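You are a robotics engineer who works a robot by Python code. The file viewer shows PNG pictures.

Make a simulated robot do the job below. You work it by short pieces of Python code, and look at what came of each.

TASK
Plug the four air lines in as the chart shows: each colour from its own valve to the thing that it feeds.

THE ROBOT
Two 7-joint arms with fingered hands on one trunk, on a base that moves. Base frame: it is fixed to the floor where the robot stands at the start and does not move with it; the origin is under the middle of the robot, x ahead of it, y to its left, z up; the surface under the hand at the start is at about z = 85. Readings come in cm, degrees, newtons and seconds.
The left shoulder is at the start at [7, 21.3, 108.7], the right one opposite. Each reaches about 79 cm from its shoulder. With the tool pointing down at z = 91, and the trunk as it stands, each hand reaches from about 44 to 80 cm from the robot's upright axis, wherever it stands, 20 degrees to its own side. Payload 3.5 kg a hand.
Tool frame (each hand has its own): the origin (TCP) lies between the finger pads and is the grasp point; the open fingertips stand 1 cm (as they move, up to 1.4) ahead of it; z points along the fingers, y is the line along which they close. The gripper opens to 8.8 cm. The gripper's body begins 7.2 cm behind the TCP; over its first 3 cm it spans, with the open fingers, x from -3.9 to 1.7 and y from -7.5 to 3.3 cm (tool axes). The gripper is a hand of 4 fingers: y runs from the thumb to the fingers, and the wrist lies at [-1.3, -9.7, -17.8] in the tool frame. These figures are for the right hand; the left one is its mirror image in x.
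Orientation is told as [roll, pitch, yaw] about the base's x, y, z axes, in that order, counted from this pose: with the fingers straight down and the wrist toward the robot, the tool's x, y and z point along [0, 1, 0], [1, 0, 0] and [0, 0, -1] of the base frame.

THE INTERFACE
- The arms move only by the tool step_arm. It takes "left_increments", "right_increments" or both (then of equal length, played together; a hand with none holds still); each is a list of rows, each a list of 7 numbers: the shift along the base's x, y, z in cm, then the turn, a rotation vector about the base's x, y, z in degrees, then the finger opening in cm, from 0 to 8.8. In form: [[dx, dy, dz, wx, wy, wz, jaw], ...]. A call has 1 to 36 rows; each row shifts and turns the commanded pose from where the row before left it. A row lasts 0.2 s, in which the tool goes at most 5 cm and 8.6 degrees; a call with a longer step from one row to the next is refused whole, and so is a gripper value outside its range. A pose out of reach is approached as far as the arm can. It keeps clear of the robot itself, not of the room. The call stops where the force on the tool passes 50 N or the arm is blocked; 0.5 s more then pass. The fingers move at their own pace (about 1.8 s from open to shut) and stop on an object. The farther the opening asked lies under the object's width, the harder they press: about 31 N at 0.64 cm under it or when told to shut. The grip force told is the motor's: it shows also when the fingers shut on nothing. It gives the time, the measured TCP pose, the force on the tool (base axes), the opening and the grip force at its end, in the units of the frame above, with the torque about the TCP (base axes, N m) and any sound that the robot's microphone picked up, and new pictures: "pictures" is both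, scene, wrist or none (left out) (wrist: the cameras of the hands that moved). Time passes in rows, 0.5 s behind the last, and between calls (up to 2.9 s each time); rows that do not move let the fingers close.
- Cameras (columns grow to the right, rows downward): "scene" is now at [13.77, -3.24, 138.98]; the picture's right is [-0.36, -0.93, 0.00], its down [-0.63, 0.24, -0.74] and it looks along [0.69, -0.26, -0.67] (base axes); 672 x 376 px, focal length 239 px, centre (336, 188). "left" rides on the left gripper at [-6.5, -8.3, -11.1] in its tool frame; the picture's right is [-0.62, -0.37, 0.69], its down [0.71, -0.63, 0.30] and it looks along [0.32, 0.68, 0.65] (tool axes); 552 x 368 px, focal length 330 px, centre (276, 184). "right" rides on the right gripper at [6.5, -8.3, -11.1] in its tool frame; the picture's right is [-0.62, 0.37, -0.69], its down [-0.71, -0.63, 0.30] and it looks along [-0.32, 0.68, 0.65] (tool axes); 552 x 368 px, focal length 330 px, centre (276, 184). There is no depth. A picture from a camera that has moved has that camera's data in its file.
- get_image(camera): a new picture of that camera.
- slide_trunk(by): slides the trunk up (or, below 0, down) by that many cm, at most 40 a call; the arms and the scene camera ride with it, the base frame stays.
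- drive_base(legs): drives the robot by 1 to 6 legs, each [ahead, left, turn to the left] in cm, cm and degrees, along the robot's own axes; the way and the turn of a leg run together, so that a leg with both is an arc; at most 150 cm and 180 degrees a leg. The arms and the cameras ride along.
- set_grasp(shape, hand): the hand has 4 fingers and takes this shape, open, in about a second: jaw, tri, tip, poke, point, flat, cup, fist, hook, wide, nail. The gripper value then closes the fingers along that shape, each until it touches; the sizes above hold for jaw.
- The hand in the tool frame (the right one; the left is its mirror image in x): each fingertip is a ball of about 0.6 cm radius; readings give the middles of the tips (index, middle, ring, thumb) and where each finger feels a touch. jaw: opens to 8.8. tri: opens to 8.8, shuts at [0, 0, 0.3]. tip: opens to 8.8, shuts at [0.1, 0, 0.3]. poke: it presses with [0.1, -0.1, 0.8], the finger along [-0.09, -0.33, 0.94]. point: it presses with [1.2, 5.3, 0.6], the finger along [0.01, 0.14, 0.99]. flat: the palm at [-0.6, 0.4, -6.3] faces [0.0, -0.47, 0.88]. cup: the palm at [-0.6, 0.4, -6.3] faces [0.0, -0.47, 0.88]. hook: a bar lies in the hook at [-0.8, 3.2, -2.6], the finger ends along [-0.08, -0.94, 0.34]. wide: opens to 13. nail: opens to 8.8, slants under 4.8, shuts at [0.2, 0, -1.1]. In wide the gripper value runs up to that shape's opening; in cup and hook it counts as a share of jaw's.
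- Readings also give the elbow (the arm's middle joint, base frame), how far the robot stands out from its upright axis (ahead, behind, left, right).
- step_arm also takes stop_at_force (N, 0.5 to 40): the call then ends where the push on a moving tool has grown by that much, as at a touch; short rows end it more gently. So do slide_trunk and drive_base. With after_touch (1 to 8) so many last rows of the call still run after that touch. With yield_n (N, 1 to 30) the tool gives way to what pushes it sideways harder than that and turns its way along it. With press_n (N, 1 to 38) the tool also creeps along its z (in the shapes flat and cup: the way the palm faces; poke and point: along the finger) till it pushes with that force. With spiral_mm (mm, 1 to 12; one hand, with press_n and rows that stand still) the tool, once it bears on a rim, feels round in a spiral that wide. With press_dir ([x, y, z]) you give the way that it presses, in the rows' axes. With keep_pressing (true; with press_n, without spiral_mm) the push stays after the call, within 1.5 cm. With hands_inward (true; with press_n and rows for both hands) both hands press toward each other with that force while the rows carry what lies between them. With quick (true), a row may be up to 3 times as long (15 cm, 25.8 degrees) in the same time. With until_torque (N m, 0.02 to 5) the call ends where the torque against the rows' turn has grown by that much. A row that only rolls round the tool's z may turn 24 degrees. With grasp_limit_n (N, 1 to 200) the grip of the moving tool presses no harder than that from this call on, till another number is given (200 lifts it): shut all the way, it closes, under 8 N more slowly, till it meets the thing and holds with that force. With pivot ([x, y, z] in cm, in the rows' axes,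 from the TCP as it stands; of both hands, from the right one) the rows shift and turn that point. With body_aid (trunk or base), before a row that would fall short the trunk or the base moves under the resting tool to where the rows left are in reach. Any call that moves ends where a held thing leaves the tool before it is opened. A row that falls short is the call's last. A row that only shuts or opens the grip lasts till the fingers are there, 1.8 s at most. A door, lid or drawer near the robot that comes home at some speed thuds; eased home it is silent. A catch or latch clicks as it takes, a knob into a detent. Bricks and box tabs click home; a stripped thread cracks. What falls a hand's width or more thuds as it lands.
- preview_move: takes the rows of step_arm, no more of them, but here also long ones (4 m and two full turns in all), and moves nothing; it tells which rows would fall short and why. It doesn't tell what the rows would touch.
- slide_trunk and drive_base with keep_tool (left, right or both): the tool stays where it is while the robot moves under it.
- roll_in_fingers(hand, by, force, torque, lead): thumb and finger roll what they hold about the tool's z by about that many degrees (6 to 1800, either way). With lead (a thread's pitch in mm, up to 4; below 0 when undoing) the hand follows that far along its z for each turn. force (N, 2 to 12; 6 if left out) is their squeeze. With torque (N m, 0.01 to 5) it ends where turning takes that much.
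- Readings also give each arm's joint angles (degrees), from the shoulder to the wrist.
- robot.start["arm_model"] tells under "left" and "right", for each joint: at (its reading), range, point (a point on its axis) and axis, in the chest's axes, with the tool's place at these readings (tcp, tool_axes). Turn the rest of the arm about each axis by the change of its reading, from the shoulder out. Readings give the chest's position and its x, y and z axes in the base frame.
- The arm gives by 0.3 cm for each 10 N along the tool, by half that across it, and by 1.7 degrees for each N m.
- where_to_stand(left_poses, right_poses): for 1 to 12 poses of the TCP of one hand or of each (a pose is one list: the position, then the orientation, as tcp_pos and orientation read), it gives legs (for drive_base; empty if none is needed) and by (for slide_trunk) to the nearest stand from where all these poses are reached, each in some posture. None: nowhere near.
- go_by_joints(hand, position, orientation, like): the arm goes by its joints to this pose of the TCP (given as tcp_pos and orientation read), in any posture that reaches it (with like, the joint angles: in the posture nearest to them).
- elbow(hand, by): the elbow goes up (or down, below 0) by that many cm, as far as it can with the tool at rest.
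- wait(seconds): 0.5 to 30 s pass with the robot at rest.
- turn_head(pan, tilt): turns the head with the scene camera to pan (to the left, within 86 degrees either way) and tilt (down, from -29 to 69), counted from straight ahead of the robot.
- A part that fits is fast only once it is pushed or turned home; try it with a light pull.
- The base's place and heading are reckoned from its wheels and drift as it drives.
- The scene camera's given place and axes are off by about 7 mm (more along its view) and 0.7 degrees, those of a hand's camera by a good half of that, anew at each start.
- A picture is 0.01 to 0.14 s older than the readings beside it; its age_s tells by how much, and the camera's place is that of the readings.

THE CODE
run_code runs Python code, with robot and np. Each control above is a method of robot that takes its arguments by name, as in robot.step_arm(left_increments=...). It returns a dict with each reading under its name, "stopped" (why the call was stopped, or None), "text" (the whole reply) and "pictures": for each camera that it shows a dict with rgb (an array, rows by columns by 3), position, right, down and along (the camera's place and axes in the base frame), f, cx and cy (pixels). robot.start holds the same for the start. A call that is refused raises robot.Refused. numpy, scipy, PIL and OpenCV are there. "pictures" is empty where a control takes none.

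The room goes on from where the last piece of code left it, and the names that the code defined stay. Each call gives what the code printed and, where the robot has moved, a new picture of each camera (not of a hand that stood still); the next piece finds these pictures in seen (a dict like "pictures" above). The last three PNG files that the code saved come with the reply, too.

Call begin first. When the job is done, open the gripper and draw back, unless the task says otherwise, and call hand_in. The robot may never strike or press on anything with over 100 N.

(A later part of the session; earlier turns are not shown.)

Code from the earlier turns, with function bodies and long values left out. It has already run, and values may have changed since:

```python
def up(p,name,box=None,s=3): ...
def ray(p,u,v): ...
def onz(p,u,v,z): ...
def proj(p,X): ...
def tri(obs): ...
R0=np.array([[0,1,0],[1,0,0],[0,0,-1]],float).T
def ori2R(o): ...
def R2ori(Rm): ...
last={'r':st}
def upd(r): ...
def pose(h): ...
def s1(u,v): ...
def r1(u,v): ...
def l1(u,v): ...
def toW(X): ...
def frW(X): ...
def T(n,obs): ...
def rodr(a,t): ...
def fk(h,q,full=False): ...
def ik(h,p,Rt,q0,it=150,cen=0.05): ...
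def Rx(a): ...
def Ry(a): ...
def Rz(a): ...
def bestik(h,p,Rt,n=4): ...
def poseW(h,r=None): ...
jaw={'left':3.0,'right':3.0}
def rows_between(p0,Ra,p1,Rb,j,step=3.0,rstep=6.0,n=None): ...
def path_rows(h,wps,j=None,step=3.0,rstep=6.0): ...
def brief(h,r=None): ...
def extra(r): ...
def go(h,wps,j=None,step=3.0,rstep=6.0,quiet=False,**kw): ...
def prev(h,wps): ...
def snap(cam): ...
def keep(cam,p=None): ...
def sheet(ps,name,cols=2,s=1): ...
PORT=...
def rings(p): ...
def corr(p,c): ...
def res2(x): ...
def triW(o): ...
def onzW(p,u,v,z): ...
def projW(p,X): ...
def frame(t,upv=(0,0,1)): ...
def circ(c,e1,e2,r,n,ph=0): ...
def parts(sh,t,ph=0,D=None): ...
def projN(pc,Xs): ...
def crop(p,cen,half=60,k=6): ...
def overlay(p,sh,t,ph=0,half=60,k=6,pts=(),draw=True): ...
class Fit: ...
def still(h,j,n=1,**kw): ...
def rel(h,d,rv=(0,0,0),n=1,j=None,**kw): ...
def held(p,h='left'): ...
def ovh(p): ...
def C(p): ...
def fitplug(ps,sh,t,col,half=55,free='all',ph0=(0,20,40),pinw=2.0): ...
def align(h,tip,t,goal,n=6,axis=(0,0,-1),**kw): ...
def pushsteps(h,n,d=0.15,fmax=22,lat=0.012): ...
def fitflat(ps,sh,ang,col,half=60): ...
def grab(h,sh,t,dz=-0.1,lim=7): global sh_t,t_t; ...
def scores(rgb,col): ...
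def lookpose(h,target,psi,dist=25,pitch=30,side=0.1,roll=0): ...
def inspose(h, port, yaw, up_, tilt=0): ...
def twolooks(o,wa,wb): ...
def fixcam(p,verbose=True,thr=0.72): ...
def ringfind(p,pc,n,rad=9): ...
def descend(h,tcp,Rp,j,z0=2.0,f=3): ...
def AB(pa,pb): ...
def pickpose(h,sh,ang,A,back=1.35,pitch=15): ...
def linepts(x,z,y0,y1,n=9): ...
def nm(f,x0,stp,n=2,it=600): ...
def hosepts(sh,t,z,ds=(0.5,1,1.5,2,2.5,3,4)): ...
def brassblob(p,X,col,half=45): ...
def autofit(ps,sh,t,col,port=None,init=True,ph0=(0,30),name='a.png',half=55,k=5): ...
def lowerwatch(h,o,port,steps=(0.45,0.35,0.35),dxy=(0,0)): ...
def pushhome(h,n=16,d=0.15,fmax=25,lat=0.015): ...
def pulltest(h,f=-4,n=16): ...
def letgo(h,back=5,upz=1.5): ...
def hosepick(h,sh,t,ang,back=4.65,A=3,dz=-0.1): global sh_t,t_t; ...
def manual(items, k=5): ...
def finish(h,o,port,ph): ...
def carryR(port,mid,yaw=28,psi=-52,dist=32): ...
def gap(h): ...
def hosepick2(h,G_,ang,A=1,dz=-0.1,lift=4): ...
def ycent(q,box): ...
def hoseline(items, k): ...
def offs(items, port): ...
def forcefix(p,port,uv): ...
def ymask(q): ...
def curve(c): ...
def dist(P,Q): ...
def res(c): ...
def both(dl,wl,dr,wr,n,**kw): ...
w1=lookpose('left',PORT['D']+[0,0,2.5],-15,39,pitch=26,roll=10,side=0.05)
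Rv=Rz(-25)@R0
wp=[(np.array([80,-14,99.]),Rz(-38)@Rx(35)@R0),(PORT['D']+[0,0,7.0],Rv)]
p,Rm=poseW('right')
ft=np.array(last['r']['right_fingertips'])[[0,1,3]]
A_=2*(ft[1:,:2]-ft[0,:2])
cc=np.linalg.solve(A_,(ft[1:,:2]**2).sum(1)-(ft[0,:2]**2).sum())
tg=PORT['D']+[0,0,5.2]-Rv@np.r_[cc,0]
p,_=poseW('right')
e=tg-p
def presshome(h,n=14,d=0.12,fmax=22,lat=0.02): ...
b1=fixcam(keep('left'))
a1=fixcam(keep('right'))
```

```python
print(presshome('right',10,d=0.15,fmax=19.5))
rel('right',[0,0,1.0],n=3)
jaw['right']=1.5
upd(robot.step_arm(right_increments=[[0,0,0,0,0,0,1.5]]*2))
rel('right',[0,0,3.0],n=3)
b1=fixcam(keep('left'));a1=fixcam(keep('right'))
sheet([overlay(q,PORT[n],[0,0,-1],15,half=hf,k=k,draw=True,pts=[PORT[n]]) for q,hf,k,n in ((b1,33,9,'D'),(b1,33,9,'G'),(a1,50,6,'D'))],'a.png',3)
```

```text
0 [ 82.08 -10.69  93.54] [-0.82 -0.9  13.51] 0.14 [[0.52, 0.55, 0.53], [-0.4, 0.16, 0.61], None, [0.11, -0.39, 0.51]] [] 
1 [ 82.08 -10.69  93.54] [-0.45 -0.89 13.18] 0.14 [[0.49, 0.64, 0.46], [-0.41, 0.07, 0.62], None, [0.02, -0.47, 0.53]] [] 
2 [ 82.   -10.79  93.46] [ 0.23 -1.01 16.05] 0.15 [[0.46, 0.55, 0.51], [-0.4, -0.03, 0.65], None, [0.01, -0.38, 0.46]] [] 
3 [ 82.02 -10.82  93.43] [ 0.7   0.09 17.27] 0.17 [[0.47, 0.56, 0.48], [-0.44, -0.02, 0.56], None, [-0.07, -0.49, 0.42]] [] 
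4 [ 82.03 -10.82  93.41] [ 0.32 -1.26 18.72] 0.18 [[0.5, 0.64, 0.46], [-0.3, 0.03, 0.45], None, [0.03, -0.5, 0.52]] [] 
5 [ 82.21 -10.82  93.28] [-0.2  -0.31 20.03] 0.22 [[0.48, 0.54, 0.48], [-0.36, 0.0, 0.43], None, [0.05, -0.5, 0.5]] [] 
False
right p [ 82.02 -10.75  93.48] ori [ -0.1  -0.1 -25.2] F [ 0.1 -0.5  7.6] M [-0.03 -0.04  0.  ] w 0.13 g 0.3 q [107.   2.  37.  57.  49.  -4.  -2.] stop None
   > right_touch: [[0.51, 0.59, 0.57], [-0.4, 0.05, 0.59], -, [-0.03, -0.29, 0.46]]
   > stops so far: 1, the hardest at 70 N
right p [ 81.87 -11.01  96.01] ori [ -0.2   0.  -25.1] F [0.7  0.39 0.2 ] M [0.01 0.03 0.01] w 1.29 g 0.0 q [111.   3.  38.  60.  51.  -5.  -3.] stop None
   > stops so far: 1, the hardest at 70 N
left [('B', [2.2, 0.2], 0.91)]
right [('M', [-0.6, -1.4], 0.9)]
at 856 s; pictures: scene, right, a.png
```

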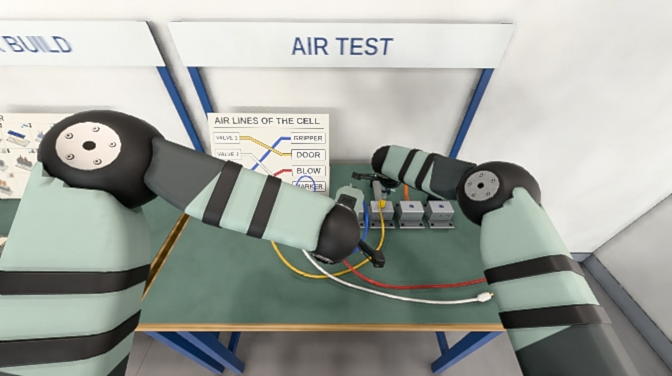

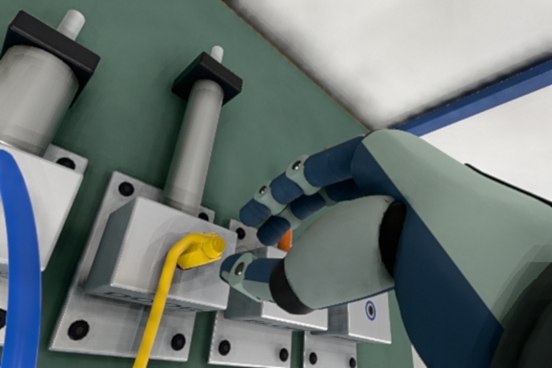

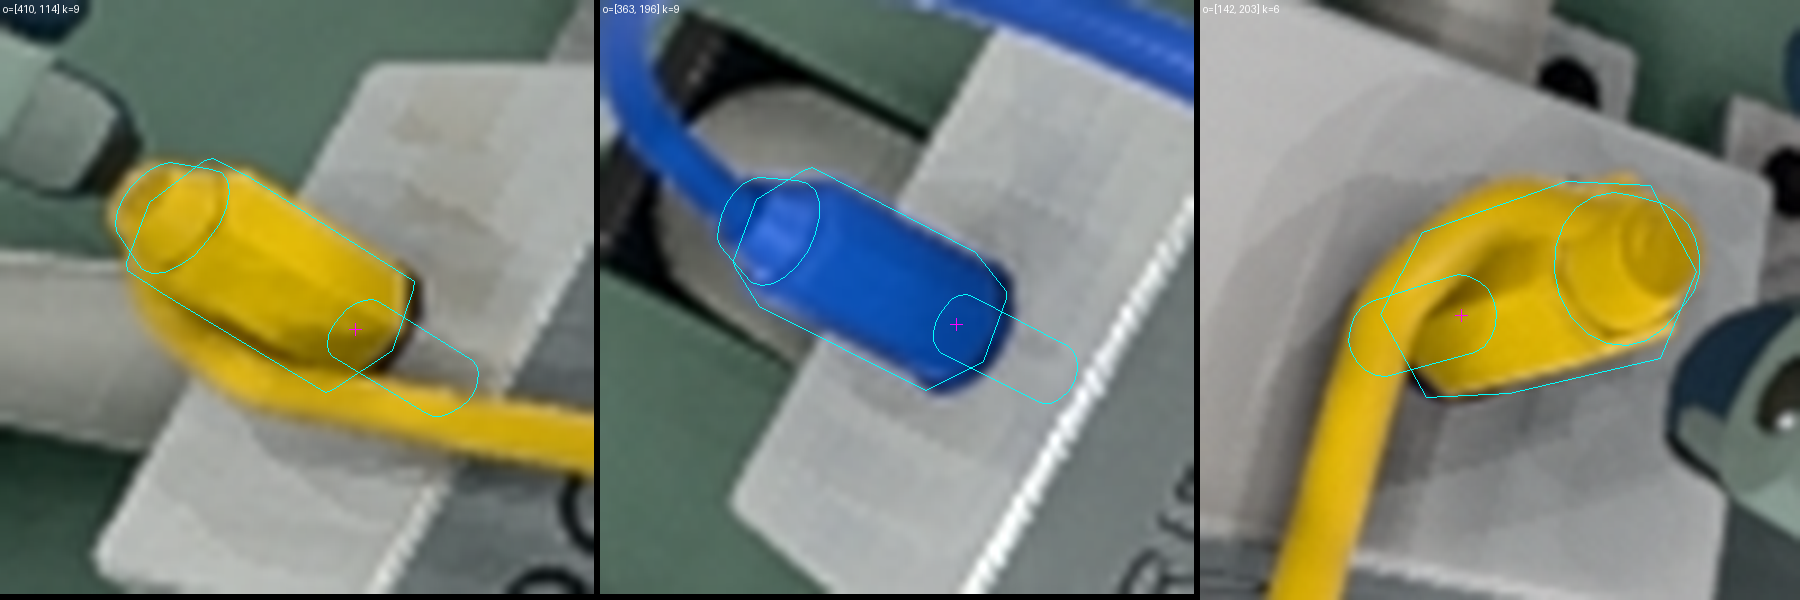

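```python
wp=[(np.array([79,-14,101.]),Rz(-20)@R0),(np.array([66,-33,100.]),Rz(-5)@R0),(np.array([62,-40,95.5]),Rz(0)@R0)]
prev('right',wp)
go('right',wp,j=2.2,step=2.5)
upd(robot.wait(seconds=0.5));aA=fixcam(keep('right'))
go('right',[(np.array([62.5,-40.5,91]),Rz(-20)@Ry(10)@R0)],quiet=True)
upd(robot.wait(seconds=0.5));aB=fixcam(keep('right'))
sheet([aA,aB],'a.png',2,1.7)
```

```text
every row is in reach
right fingertips at the last pose, as now bent (base frame): [[44.2, -60.1, 95.2], [43.6, -61.4, 95.3], [41.4, -62.0, 100.2], [41.3, -59.7, 95.3]]
right p [ 62.29 -39.91  95.38] ori [ 0.1  0.1 -0.2] F [-0.39  0.17 -0.2 ] M [-0.    0.01  0.03] w 1.91 g 0.0 q [159.  72.   4. 104.  34.   2. -67.] stop None
   > stops so far: 1, the hardest at 70 N
right [('M', [0.4, 1.2], 0.9)]
right []
at 862 s; pictures: scene, right, a.png
```

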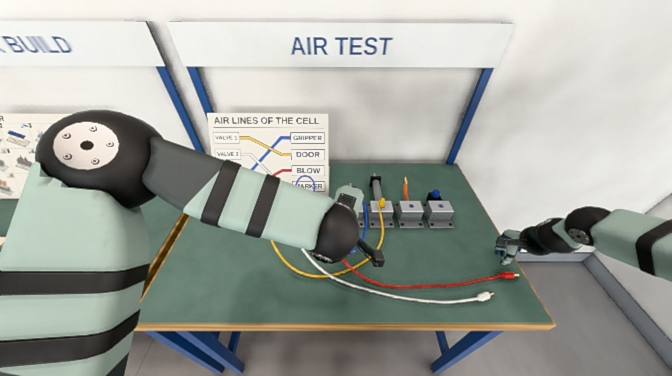

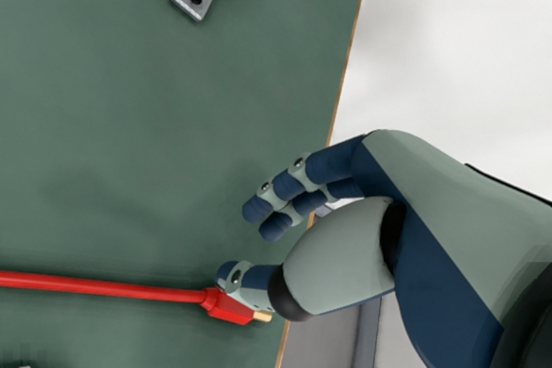

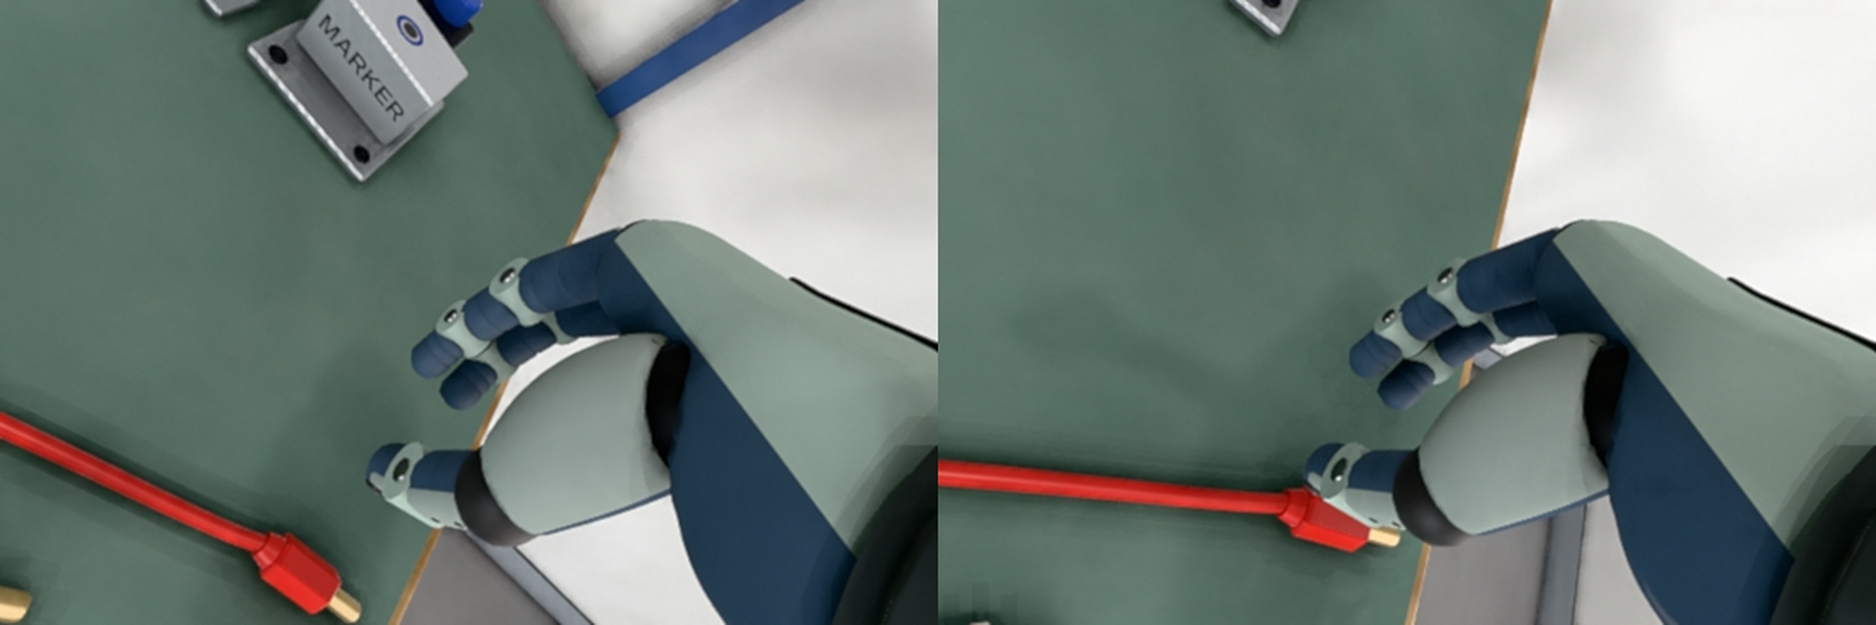

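```python
Ja=onzW(aA,263/1.7,546/1.7,85.78);Ta=onzW(aA,353/1.7,614/1.7,85.78);print(Ja,Ta,onzW(aB,(1288-938)/1.7,503/1.7,85.78))
t=(Ta-Ja)/np.linalg.norm(Ta-Ja);an=np.degrees(np.arctan2(t[1],t[0]))
sh,t,an=fitflat([aA,aB],(Ja+3.25*t)[:2],an,'red',half=70);J=sh-3.25*t;print('J',J)
for q,pts in ((aA,[(220,532),(190,520),(130,489),(10,428)]),(aB,[(1250-938,501),(1200-938,497),(1100-938,486),(950-938,474)])):
    print([onzW(q,u/1.7,v/1.7,z) for (u,v),z in zip(pts,(85.65,85.55,85.4,85.3))])
sheet([overlay(q,sh,t,0,half=90,k=5,pts=[J]) for q in (aA,aB)],'a.png',2)
```

```text
[ 59.69 -41.62  85.78] [ 59.77 -46.35  85.78] [ 59.78 -41.71  85.78]
fit [ 59.71 -44.84  85.75] -89.74968238225594
J [ 59.69 -41.59  85.75]
[array([ 59.23, -40.04,  85.65]), array([ 58.98, -38.96,  85.55]), array([ 58.67, -36.78,  85.4 ]), array([ 58.08, -32.95,  85.3 ])]
[array([ 59.48, -40.43,  85.65]), array([ 59.16, -38.83,  85.55]), array([ 58.66, -36.01,  85.4 ]), array([ 57.96, -32.61,  85.3 ])]
at 862 s; pictures: a.png
```

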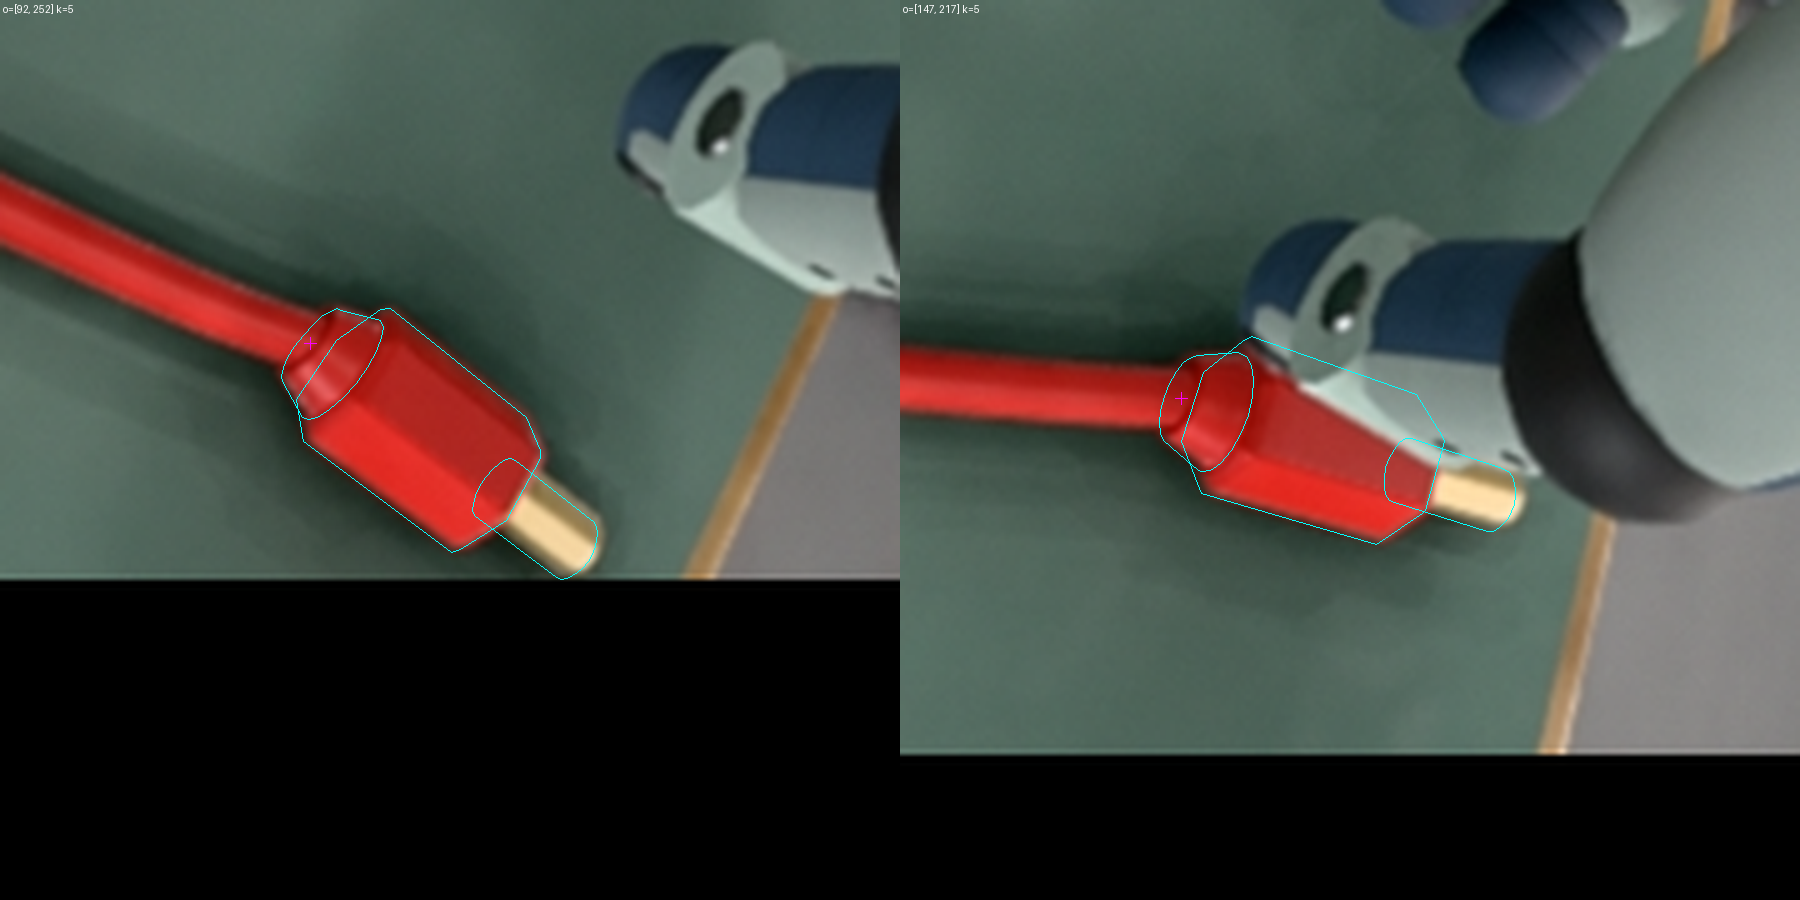

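```python
def tablepinch(J,yaw,A,g,lift=1.2,zt=0.33,f=3):
    Rp=Rz(yaw)@Rx(A)@R0;u=Rp[:,0]
    tcp=np.array(J)+g*u-Rp@np.array([0,-0.1,0]);tcp[2]=86.15
    prev('right',[(tcp+[0,0,3],Rp),(tcp,Rp)])
    go('right',[(tcp+[0,0,3],Rp)],j=1.7,quiet=True)
    go('right',[(tcp+[0,0,1.3],Rp)],quiet=True)
    p,_=poseW('right');e=tcp-p;e[2]=0
    go('right',[(tcp+0.5*e+[0,0,0.35],Rp)],step=0.3,quiet=True)
    p,_=poseW('right');e=tcp-p
    r=rel('right',[0.7*e[0],0.7*e[1],-1.0],n=7,stop_at_force=f)
    p,Rm=poseW('right');print('J in tool',Rm.T@(np.array(J)-p))
    return fixcam(keep('right')),u
a1,u=tablepinch([59.69,-41.6,85.78],12,0,1.4)
sheet([overlay(a1,J,[0,0,-1],0,half=70,k=6,draw=False,pts=[J,J+1.4*u,J+2.8*u])],'a.png',1)
```

```text
every row is in reach
right fingertips at the last pose, as now bent (base frame): [[42.0, -59.0, 85.8], [41.8, -60.4, 85.9], [39.3, -61.4, 90.8], [38.5, -59.1, 85.9]]
right p [ 59.48 -40.19  86.06] ori [-0.1  0.  11.9] F [ 0.37 -0.39  1.  ] M [0.01 0.03 0.  ] w 1.63 g 0.0 q [144.  78.   2.  99.  18.  -1. -85.] stop stopped in row 6 (right hand): the force on the tool changed by as much as was asked; the commanded pose now lies on the row's line, as far along as the tool got
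   > right_touch: [-, -, -, [0.27, -1.65, 0.99]]
   > stops so far: 1, the hardest at 70 N
   > stopped in row 6 (right hand): the force on the tool changed by as much as was asked; the commanded pose now lies on the row's line, as far along as the tool got
J in tool [-1.42 -0.09  0.28]
right []
at 868 s; pictures: scene, right, a.png
```

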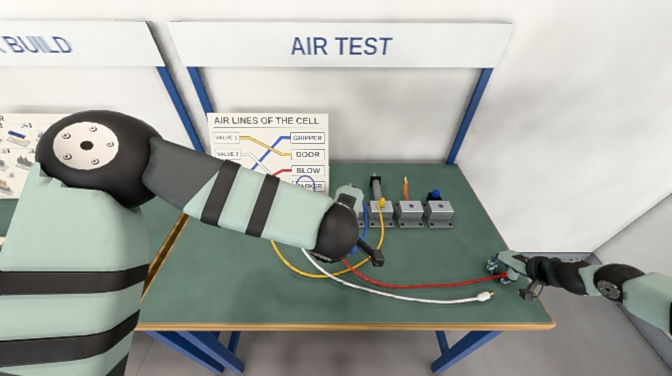

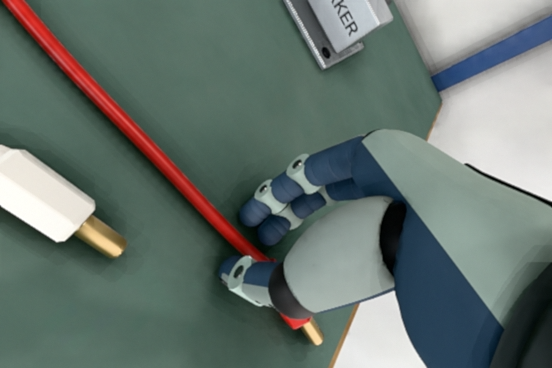

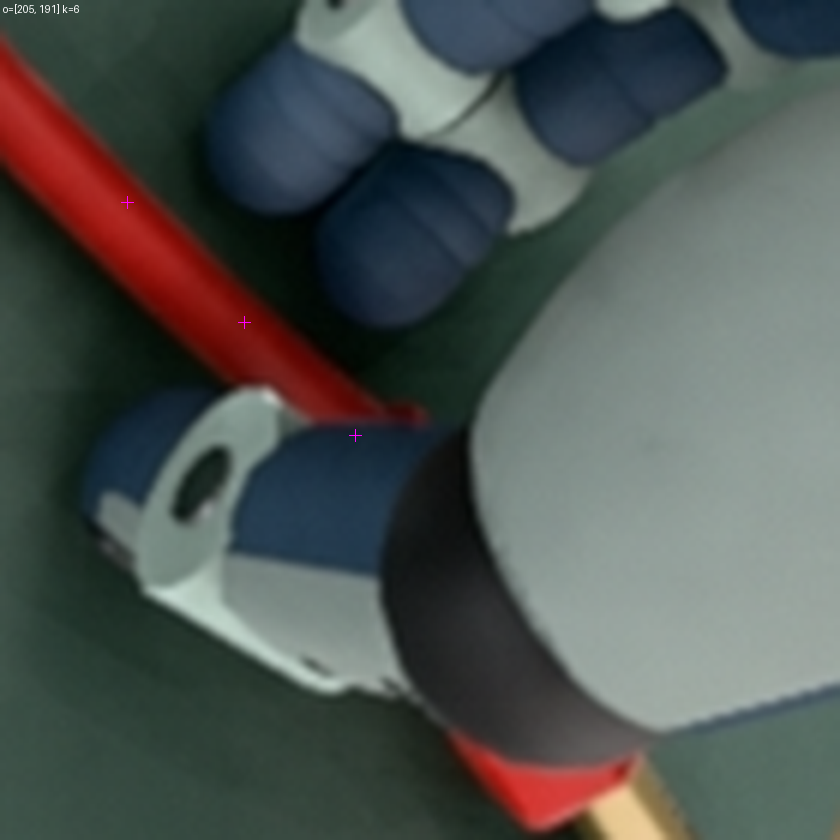

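```python
rel('right',[0,0,-0.12])
for i in range(4):
    r=still('right',0,4,grasp_limit_n=7);gap('right')
    if r['right_grip_force']>6.3: break
a0=keep('right')
rel('right',[0,0.2,0.8],n=4);gap('right')
a1=keep('right')
sheet([crop(q,(260,260),70,5)[0] for q in (a0,a1)],'a.png',2)
```

```text
right p [ 59.52 -40.18  86.05] ori [-0.1  0.  11.9] F [ 0.3 -0.2  1.4] M [0.02 0.03 0.  ] w 1.68 g 0.0 q [144.  78.   3.  99.  18.  -1. -85.] stop None
   > right_touch: [-, -, -, [0.31, -1.8, 0.94]]
   > stops so far: 1, the hardest at 70 N
right p [ 59.66 -40.23  86.22] ori [-0.1 -0.1 12. ] F [-1.64  0.31  5.3 ] M [0.01 0.05 0.02] w 0.0 g 7.1 q [144.  78.   3.  99.  18.  -2. -85.] stop None
   > left_mean force: [0.08, 0.12, 0.04]
   > right_mean force: [-1.03, 0.17, 3.34]
   > right_touch: [-, [-1.01, 0.33, 1.2], -, [0.33, -1.45, 1.14]]
   > stops so far: 1, the hardest at 70 N
gaps [1.35 1.44] [[0.8, 0.31, 0.33], [-0.67, 0.4, 0.44], [0.05, -1.04, 0.56]]
right p [ 59.61 -39.99  86.78] ori [-0.1  0.  11.9] F [-1.28 -0.84  0.5 ] M [ 0.04 -0.03  0.01] w 0.0 g 7.3 q [147.  78.   1. 100.  19.  -1. -85.] stop None
   > stops so far: 1, the hardest at 70 N
gaps [1.21 1.48] [[0.88, 0.13, 0.31], [-0.67, 0.4, 0.44], [0.05, -1.08, 0.42]]
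at 871 s; pictures: scene, right, a.png
```

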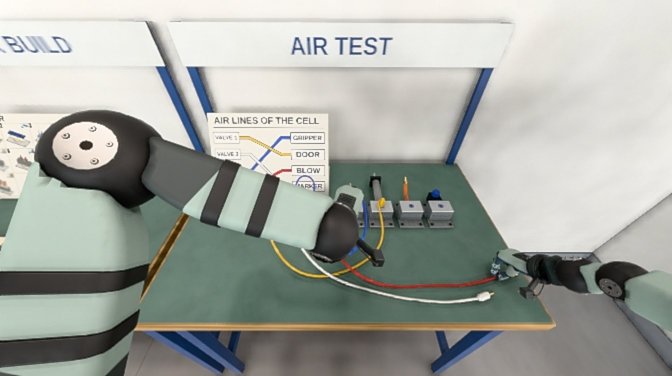

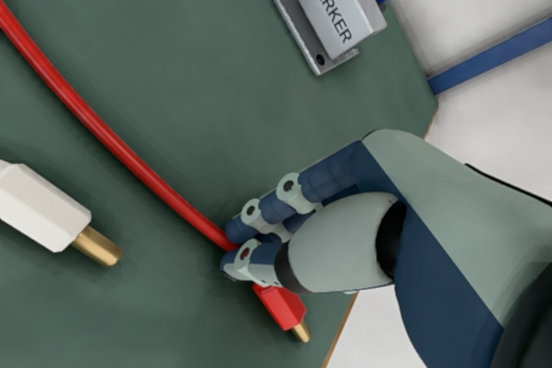

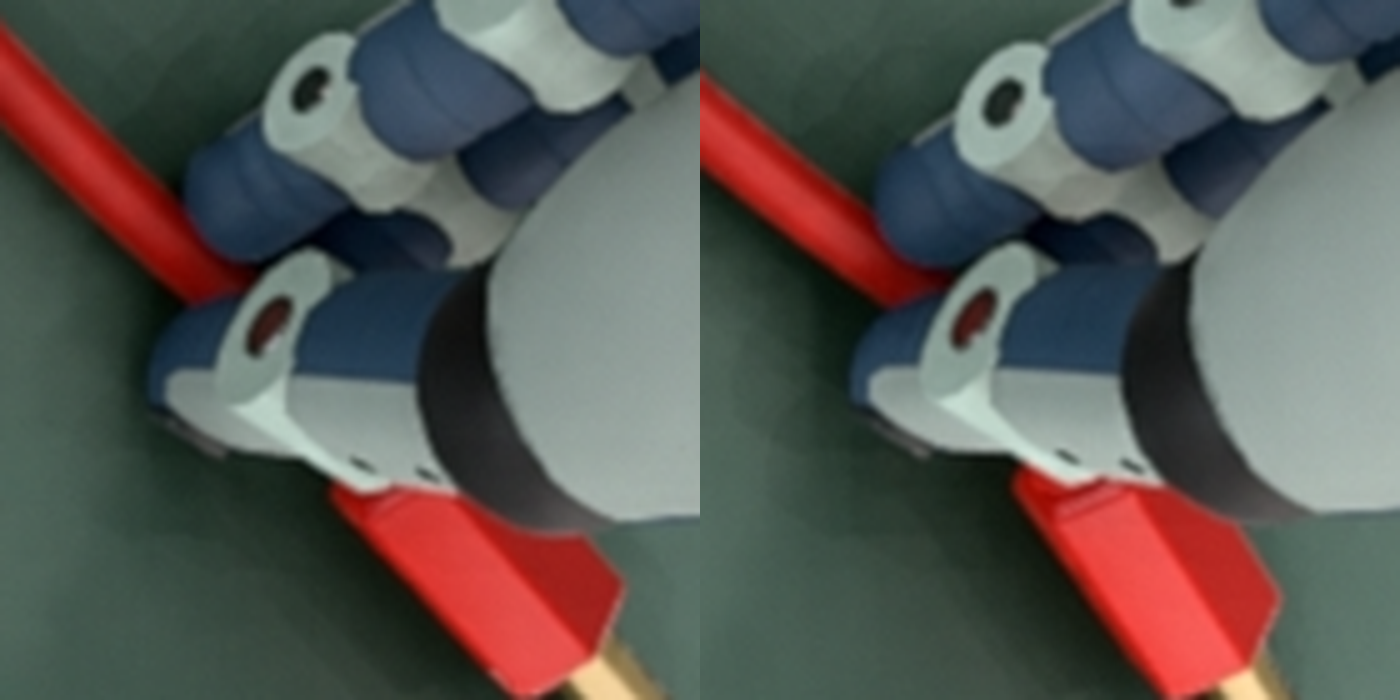

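```python
RL=Rz(8)@Ry(-5)@Rx(-22)@R0
wpL=[(np.array([62,-10,100.]),Rz(5)@Ry(-10)@Rx(-15)@R0),(np.array([57,-18,93.]),RL),(np.array([57,-20,87.]),RL),(np.array([57,-16,88.]),RL)]
prev('left',wpL)
for w in [(np.array([60.3,-39.2,88.5]),Rz(11)@Rx(-6)@R0),(np.array([61.2,-38.3,90.3]),Rz(10)@Rx(-9)@R0),(np.array([62,-37.5,91.8]),Rz(10)@Rx(-9)@R0)]:
    go('right',[w],step=0.35,rstep=1.5,quiet=True);gap('right')
a=fixcam(keep('right'))
```

```text
left hand would fall short: row 4, 5 (row 4: the arm would meet the robot's body; short by 0.5 cm and 0.0 degrees; another posture of the arm reaches the last pose; with body_aid the robot looks for a place from which the rows are in reach)
left fingertips at the last pose, as now bent (base frame): [[48.3, -37.4, 88.0], [48.7, -36.2, 87.5], [46.8, -32.4, 91.4], [44.9, -35.9, 87.4]]
gaps [1.12 1.39] [[0.88, 0.13, 0.31], [-0.67, 0.4, 0.44], [-0.01, -0.99, 0.38]]
gaps [1.16 1.47] [[0.77, 0.05, 0.34], [-0.81, 0.36, 0.5], [-0.07, -1.11, 0.45]]
gaps [1.16 1.47] [[0.77, 0.05, 0.34], [-0.81, 0.36, 0.5], [-0.07, -1.11, 0.45]]
right [('M', [-0.2, 0.6], 0.81)]
at 877 s; pictures: scene, right
```

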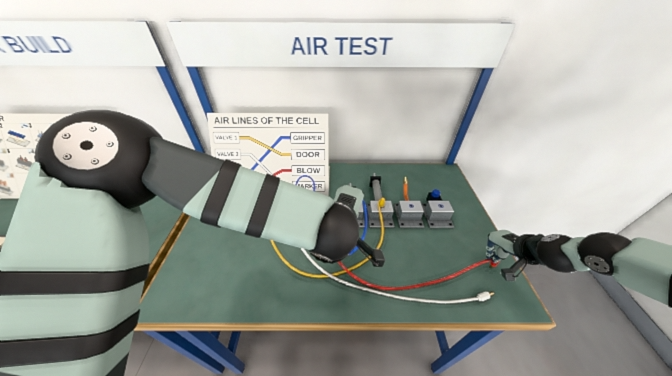

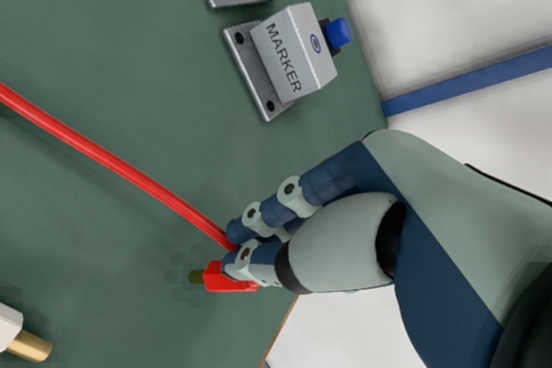

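```python
for w in [(np.array([65,-35,91.9]),Rz(15)@Rx(-9)@R0),(np.array([68.5,-32,92.2]),Rz(20)@Rx(-9)@R0)]:
    go('right',[w],step=0.5,rstep=1.5,quiet=True);gap('right')
s=keep('scene');up(s,'a.png',(230,180,560,330),4)
RL=Rz(20)@Ry(-5)@Rx(-22)@R0
wpL=[(np.array([63,-6,101.]),Rz(5)@Ry(-10)@Rx(-15)@R0),(np.array([60,-12,94.]),RL),(np.array([60,-16,87.]),RL),(np.array([60,-11,88.]),RL)]
prev('left',wpL)
```

```text
gaps [1.16 1.47] [[0.77, 0.05, 0.34], [-0.81, 0.36, 0.5], [-0.07, -1.11, 0.45]]
gaps [1.16 1.47] [[0.77, 0.05, 0.34], [-0.81, 0.36, 0.5], [-0.07, -1.11, 0.45]]
left hand would fall short: row 4 (row 4: joint 2, 5 at its end (1 is at the shoulder); short by 6.0 cm and 1.0 degrees; another posture of the arm reaches the last pose; with body_aid the robot looks for a place from which the rows are in reach)
left fingertips at the last pose, as now bent (base frame): [[53.3, -33.5, 88.1], [53.4, -32.2, 87.6], [50.7, -29.0, 91.5], [49.6, -32.8, 87.5]]
at 883 s; pictures: scene, right, a.png
```

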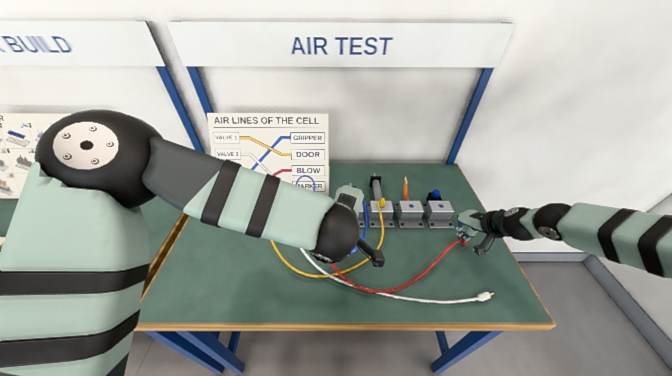

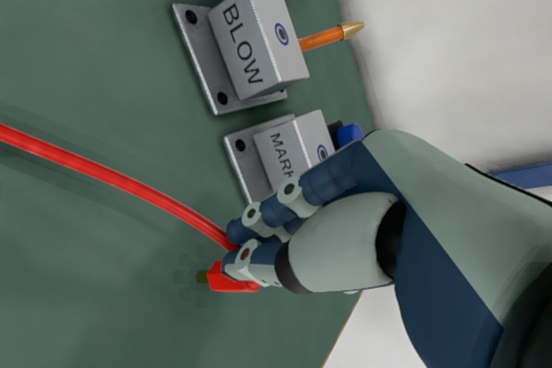

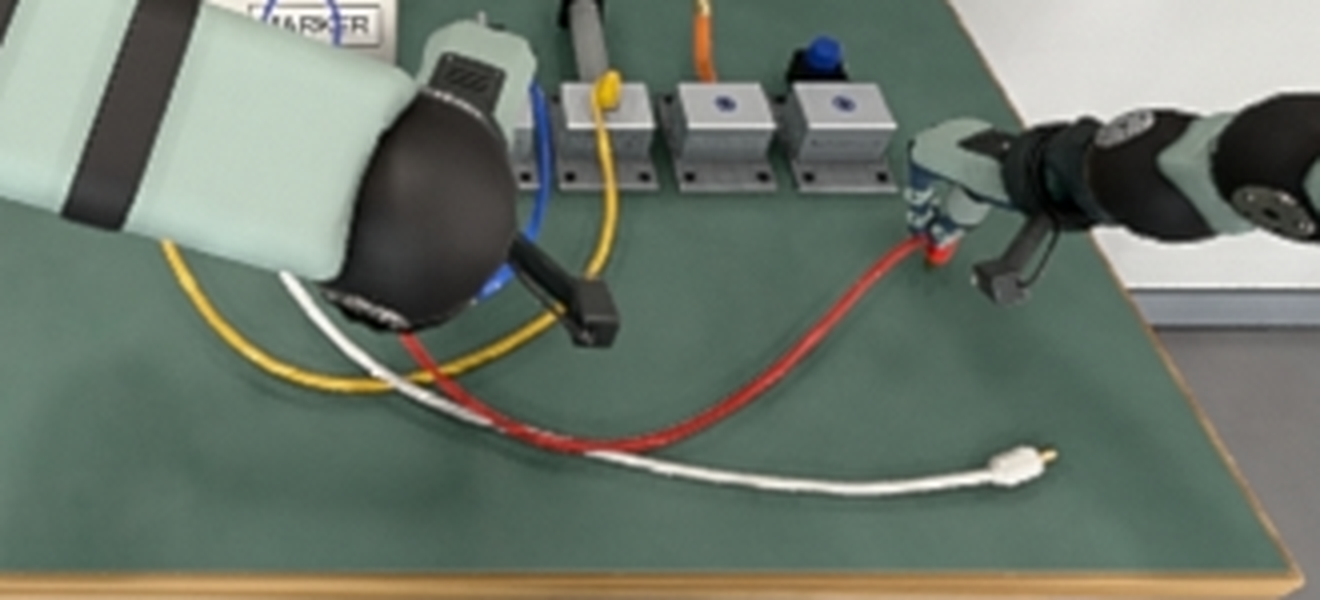

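```python
for w in [(np.array([71.5,-35,92.2]),Rz(22)@Rx(-9)@R0),(np.array([73.5,-38.5,92.2]),Rz(20)@Rx(-9)@R0)]:
    go('right',[w],step=0.5,rstep=1.5,quiet=True);gap('right')
s=keep('scene');up(s,'a.png',(230,180,560,330),4)
a=fixcam(keep('right'))
RL=Rz(20)@Ry(-5)@Rx(-22)@R0
wpL=[(np.array([66,-8,101.]),Rz(5)@Ry(-10)@Rx(-15)@R0),(np.array([65,-17,94.]),RL),(np.array([65,-21,87.]),RL),(np.array([64,-16,88.]),RL)]
prev('left',wpL)
```

```text
gaps [1.16 1.42] [[0.77, 0.05, 0.34], [-0.87, 0.31, 0.49], [-0.07, -1.11, 0.45]]
gaps [1.16 1.42] [[0.77, 0.05, 0.34], [-0.87, 0.31, 0.49], [-0.07, -1.11, 0.45]]
right [('M', [0.6, -0.4], 0.92)]
left hand would fall short: row 4, 5, 6 (row 4: the arm would meet the robot's body; short by 1.6 cm and 2.0 degrees; the last pose is in reach with the trunk moved by 5.0 cm; with body_aid the robot looks for a place from which the rows are in reach)
left fingertips at the last pose, as now bent (base frame): [[55.1, -39.7, 88.1], [55.2, -38.4, 87.6], [52.5, -35.1, 91.5], [51.5, -38.9, 87.5]]
at 890 s; pictures: scene, right, a.png
```

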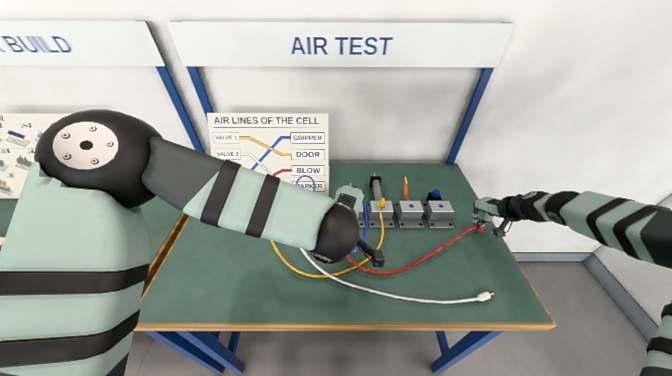

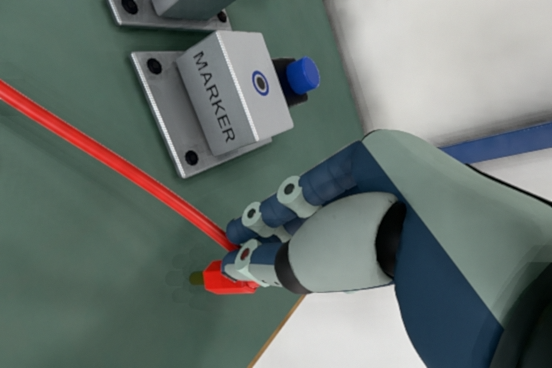

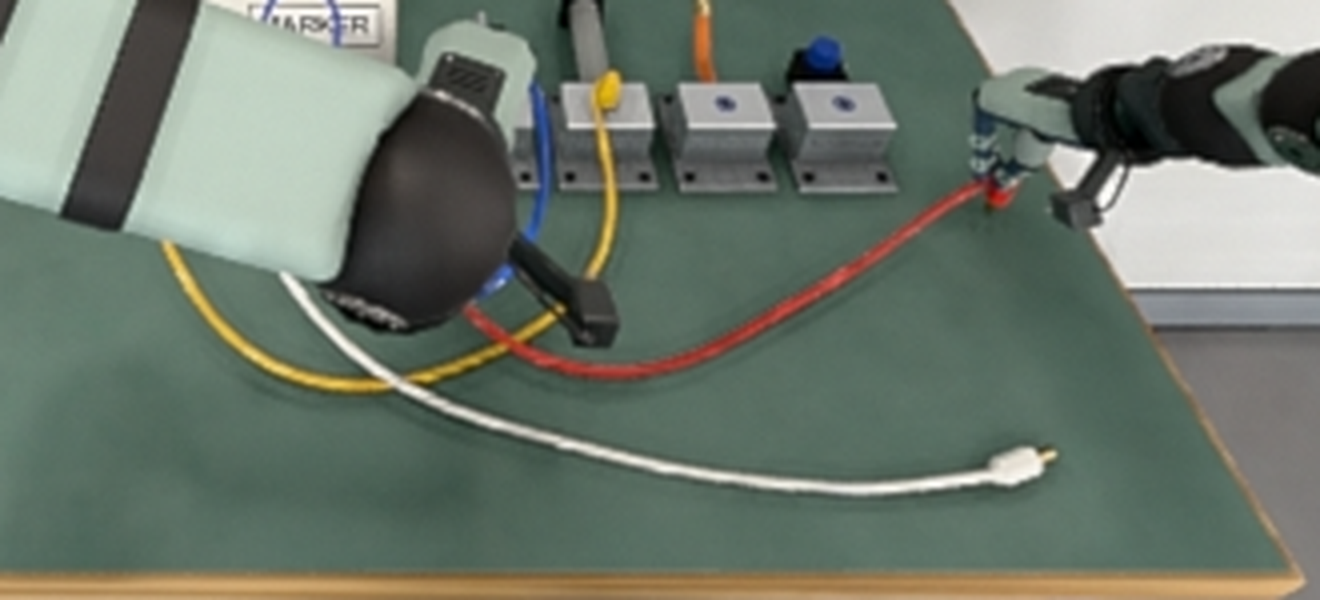

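```python
r=upd(robot.slide_trunk(by=6,keep_tool='right'));brief('right');brief('left');gap('right')
wpL=[(np.array([66,-8,103.]),Rz(5)@Ry(-10)@Rx(-15)@R0),(np.array([65,-17,94.]),RL),(np.array([65,-22,87.]),RL),(np.array([64,-17,88.]),RL)]
prev('left',wpL)
RL2=Rz(25)@Ry(5)@Rx(-22)@R0
prev('left',[wpL[0],(np.array([65,-17,94.]),RL2),(np.array([65,-22,87.]),RL2),(np.array([64,-17,88.]),RL2)])
```

```text
right p [ 73.33 -38.54  92.3 ] ori [-9.1 -0.5 20.1] F [ 0.19 -0.46 -0.4 ] M [-0.01 -0.    0.01] w 0.0 g 7.2 q [110.  50.  22.  73.   5.  -9. -75.] stop None
left p [ 64.26   1.59 113.88] ori [  9.4 -25.6 -21.5] F [-0.7  -0.39  0.7 ] M [0.01 0.   0.  ] w 2.43 g 0.1 q [127.   4.  70. 118.  70.  38.   4.] stop None
gaps [1.12 1.38] [[0.77, 0.05, 0.34], [-0.87, 0.31, 0.49], [0.04, -1.07, 0.52]]
left hand would fall short: row 4, 5, 6 (row 4: the arm would meet the robot's body; short by 1.9 cm and 2.0 degrees; no clear posture reaches the last pose from here; it does with the base -7.1 cm ahead and -7.1 to the left; it does with the tool turned by [-11.0, -9.0, 3.0] degrees about the base axes; with body_aid the robot looks for a place from which the rows are in reach)
left fingertips at the last pose, as now bent (base frame): [[54.6, -40.6, 88.2], [54.7, -39.3, 87.7], [52.1, -36.1, 91.6], [51.0, -39.8, 87.6]]
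left hand would fall short: row 4, 5, 6 (row 4: the arm would meet the robot's body; short by 2.4 cm and 5.0 degrees; no clear posture reaches the last pose from here; it does with the base -7.1 cm ahead and -7.1 to the left; it does with the tool turned by [-10.0, -10.0, 5.0] degrees about the base axes; with body_aid the robot looks for a place from which the rows are in reach)
left fingertips at the last pose, as now bent (base frame): [[54.7, -40.5, 87.9], [54.6, -39.2, 87.4], [52.4, -36.1, 91.7], [50.9, -40.0, 87.9]]
at 892 s; pictures: scene, left
```

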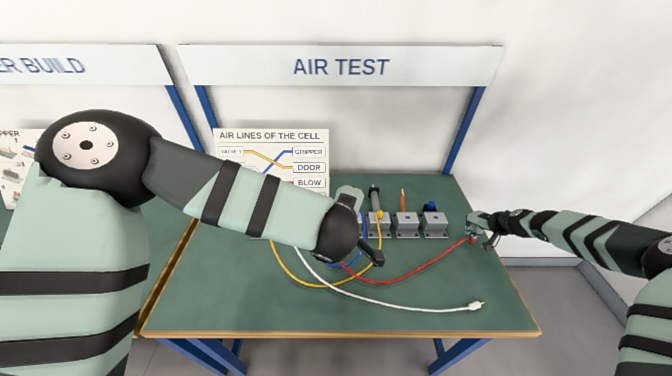

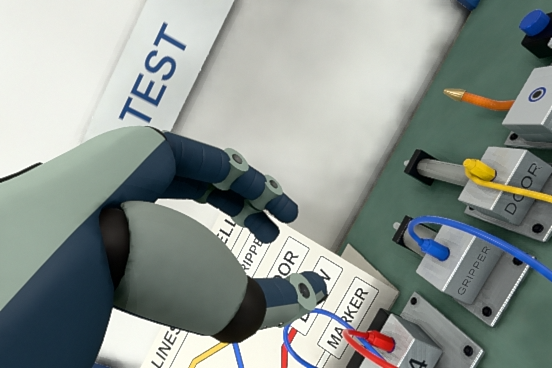

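```python
def RLk(yaw,A,pitch): return Rz(yaw)@Rx(-A)@Ry(-pitch)@R0
for yaw,A,pt in ((22,25,15),(22,25,28),(22,32,20),(15,30,25)):
    R_=RLk(yaw,A,pt);print(yaw,A,pt,end=' ')
    rows=path_rows('left',[(np.array([66,-8,103.]),Rz(5)@Ry(-15)@Rx(-15)@R0),(np.array([64,-17,94.]),R_),(np.array([65,-22,87.]),R_),(np.array([64,-17,88.]),R_)],None,10,20)
    print(robot.preview_move(left_increments=rows)['text'].split('\n')[0])
```

```text
22 25 15 left hand would fall short: row 4, 5, 6 (row 4: the arm would meet the robot's body; short by 4.6 cm and 9.0 degrees; no clear posture reaches the last pose from here; it does with the base -7.1 cm ahead and -7.1 to the left; it does with the tool turned by [-14.0, -2.0, -4.0] degrees about the base axes; with body_aid the robot looks for a place from which the rows are in reach)
22 25 28 left hand would fall short: row 4, 5, 6 (row 4: the arm would meet the robot's body; short by 6.3 cm and 14.0 degrees; no clear posture reaches the last pose from here; it does with the base 0.0 cm ahead and -10.0 to the left; it does with the tool turned by [-19.0, 15.0, -18.0] degrees about the base axes; with body_aid the robot looks for a place from which the rows are in reach)
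22 32 20 left hand would fall short: row 4, 5, 6 (row 4: the arm would meet the robot's body; short by 4.6 cm and 10.0 degrees; the last pose is in reach with the trunk moved by -10.0 cm; with body_aid the robot looks for a place from which the rows are in reach)
15 30 25 left hand would fall short: row 4, 5, 6 (row 4: the arm would meet the robot's body; short by 4.1 cm and 8.0 degrees; the last pose is in reach with the trunk moved by -5.0 cm; with body_aid the robot looks for a place from which the rows are in reach)
at 892 s; pictures: scene
```

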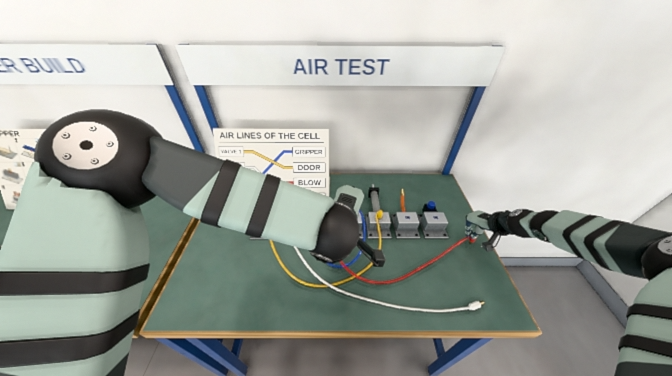

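```python
r=upd(robot.slide_trunk(by=-6,keep_tool='right'));gap('right')
r=upd(robot.drive_base(legs=[[-3,-12,0]],keep_tool='right'));print(r['stopped']);brief('right');brief('left');gap('right')
print([l for l in r['text'].split('\n') if 'robot x' in l or 'chest pos' in l])
RL=Rz(22)@Ry(-5)@Rx(-22)@R0
prev('left',[(np.array([65,-14,101.]),Rz(5)@Ry(-10)@Rx(-15)@R0),(np.array([65,-17,94.]),RL),(np.array([65,-22,87.]),RL),(np.array([64,-17,88.]),RL)])
a=fixcam(keep('right'));b=fixcam(keep('left'))
```

```text
gaps [1.12 1.38] [[0.77, 0.05, 0.34], [-0.87, 0.31, 0.49], [0.04, -1.07, 0.52]]
None
right p [ 73.33 -38.22  92.49] ori [-9.  -0.5 20.3] F [-0.12  0.82 -0.1 ] M [-0.01  0.05  0.02] w 0.0 g 6.7 q [119.  39.  28.  84.  17.  -1. -62.] stop None
left p [ 61.21 -10.29 107.99] ori [  9.4 -25.6 -21.2] F [ 0.02 -0.32  0.3 ] M [-0.01  0.01  0.02] w 2.43 g 0.1 q [127.   4.  70. 118.  70.  37.   4.] stop None
gaps [1.12 1.38] [[0.77, 0.05, 0.34], [-0.87, 0.31, 0.49], [0.04, -1.07, 0.52]]
['robot x, y, heading: [7.55, -10.35, -21.8]', 'chest position: [7.9, -10.9, 118.75]']
every row is in reach
left fingertips at the last pose, as now bent (base frame): [[54.7, -40.5, 88.1], [54.8, -39.2, 87.6], [52.0, -36.0, 91.5], [51.0, -39.9, 87.5]]
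right [('M', [0.6, 2.6], 0.92)]
left [('B', [-0.2, -1.2], 0.92), ('M', [-0.4, -1.2], 0.91)]
at 897 s; pictures: scene, left
```

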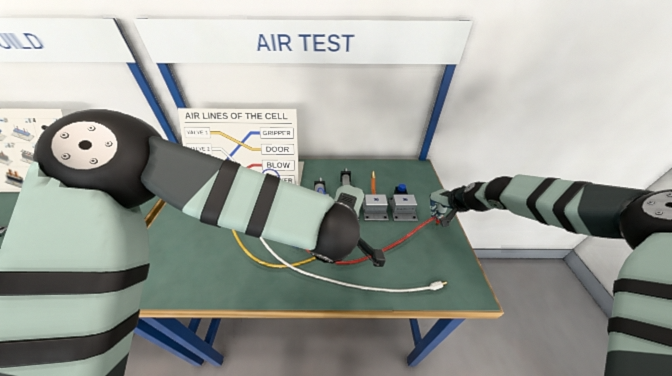

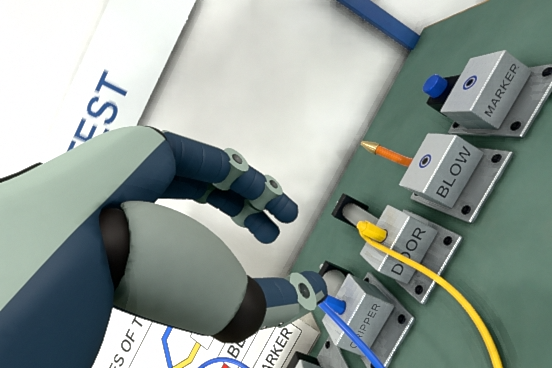

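```python
go('left',[(np.array([65,-14,102.]),Rz(5)@Ry(-10)@Rx(-15)@R0),(np.array([66.5,-17.5,95.5]),Rz(18)@Rx(-25)@R0)],step=2,j=2.4)
upd(robot.wait(seconds=0.5));b0=fixcam(keep('left'))
go('left',[(np.array([59,-18.5,93.5]),Rz(18)@Ry(-8)@Rx(-25)@R0)],step=2)
upd(robot.wait(seconds=0.5));b2=fixcam(keep('left'));a=fixcam(keep('right'));gap('right')
sheet([b0,b2,a],'a.png',3,1.2)
```

```text
left p [ 66.53 -17.15  95.51] ori [-24.8  -0.1  17.9] F [ 0.24 -0.33 -0.1 ] M [ 0.    0.   -0.01] w 2.43 g 0.0 q [103.  -3.  70.  84.  60.  28.  22.] stop None
   > stops so far: 1, the hardest at 70 N
left [('B', [2.8, -0.2], 0.93), ('M', [3.8, -0.4], 0.94)]
left p [ 58.99 -18.66  93.74] ori [-25.3  -8.1  18.2] F [0.54 0.54 0.4 ] M [-0.01  0.02  0.01] w 2.43 g 0.0 q [104. -14.  67.  98.  75.  40.  50.] stop None
   > stops so far: 1, the hardest at 70 N
left [('B', [2.4, -0.4], 0.85), ('M', [2.0, -0.4], 0.81)]
right [('M', [0.8, 3.2], 0.92)]
gaps [1.12 1.38] [[0.77, 0.05, 0.34], [-0.87, 0.31, 0.49], [0.04, -1.07, 0.52]]
at 903 s; pictures: scene, left, a.png
```

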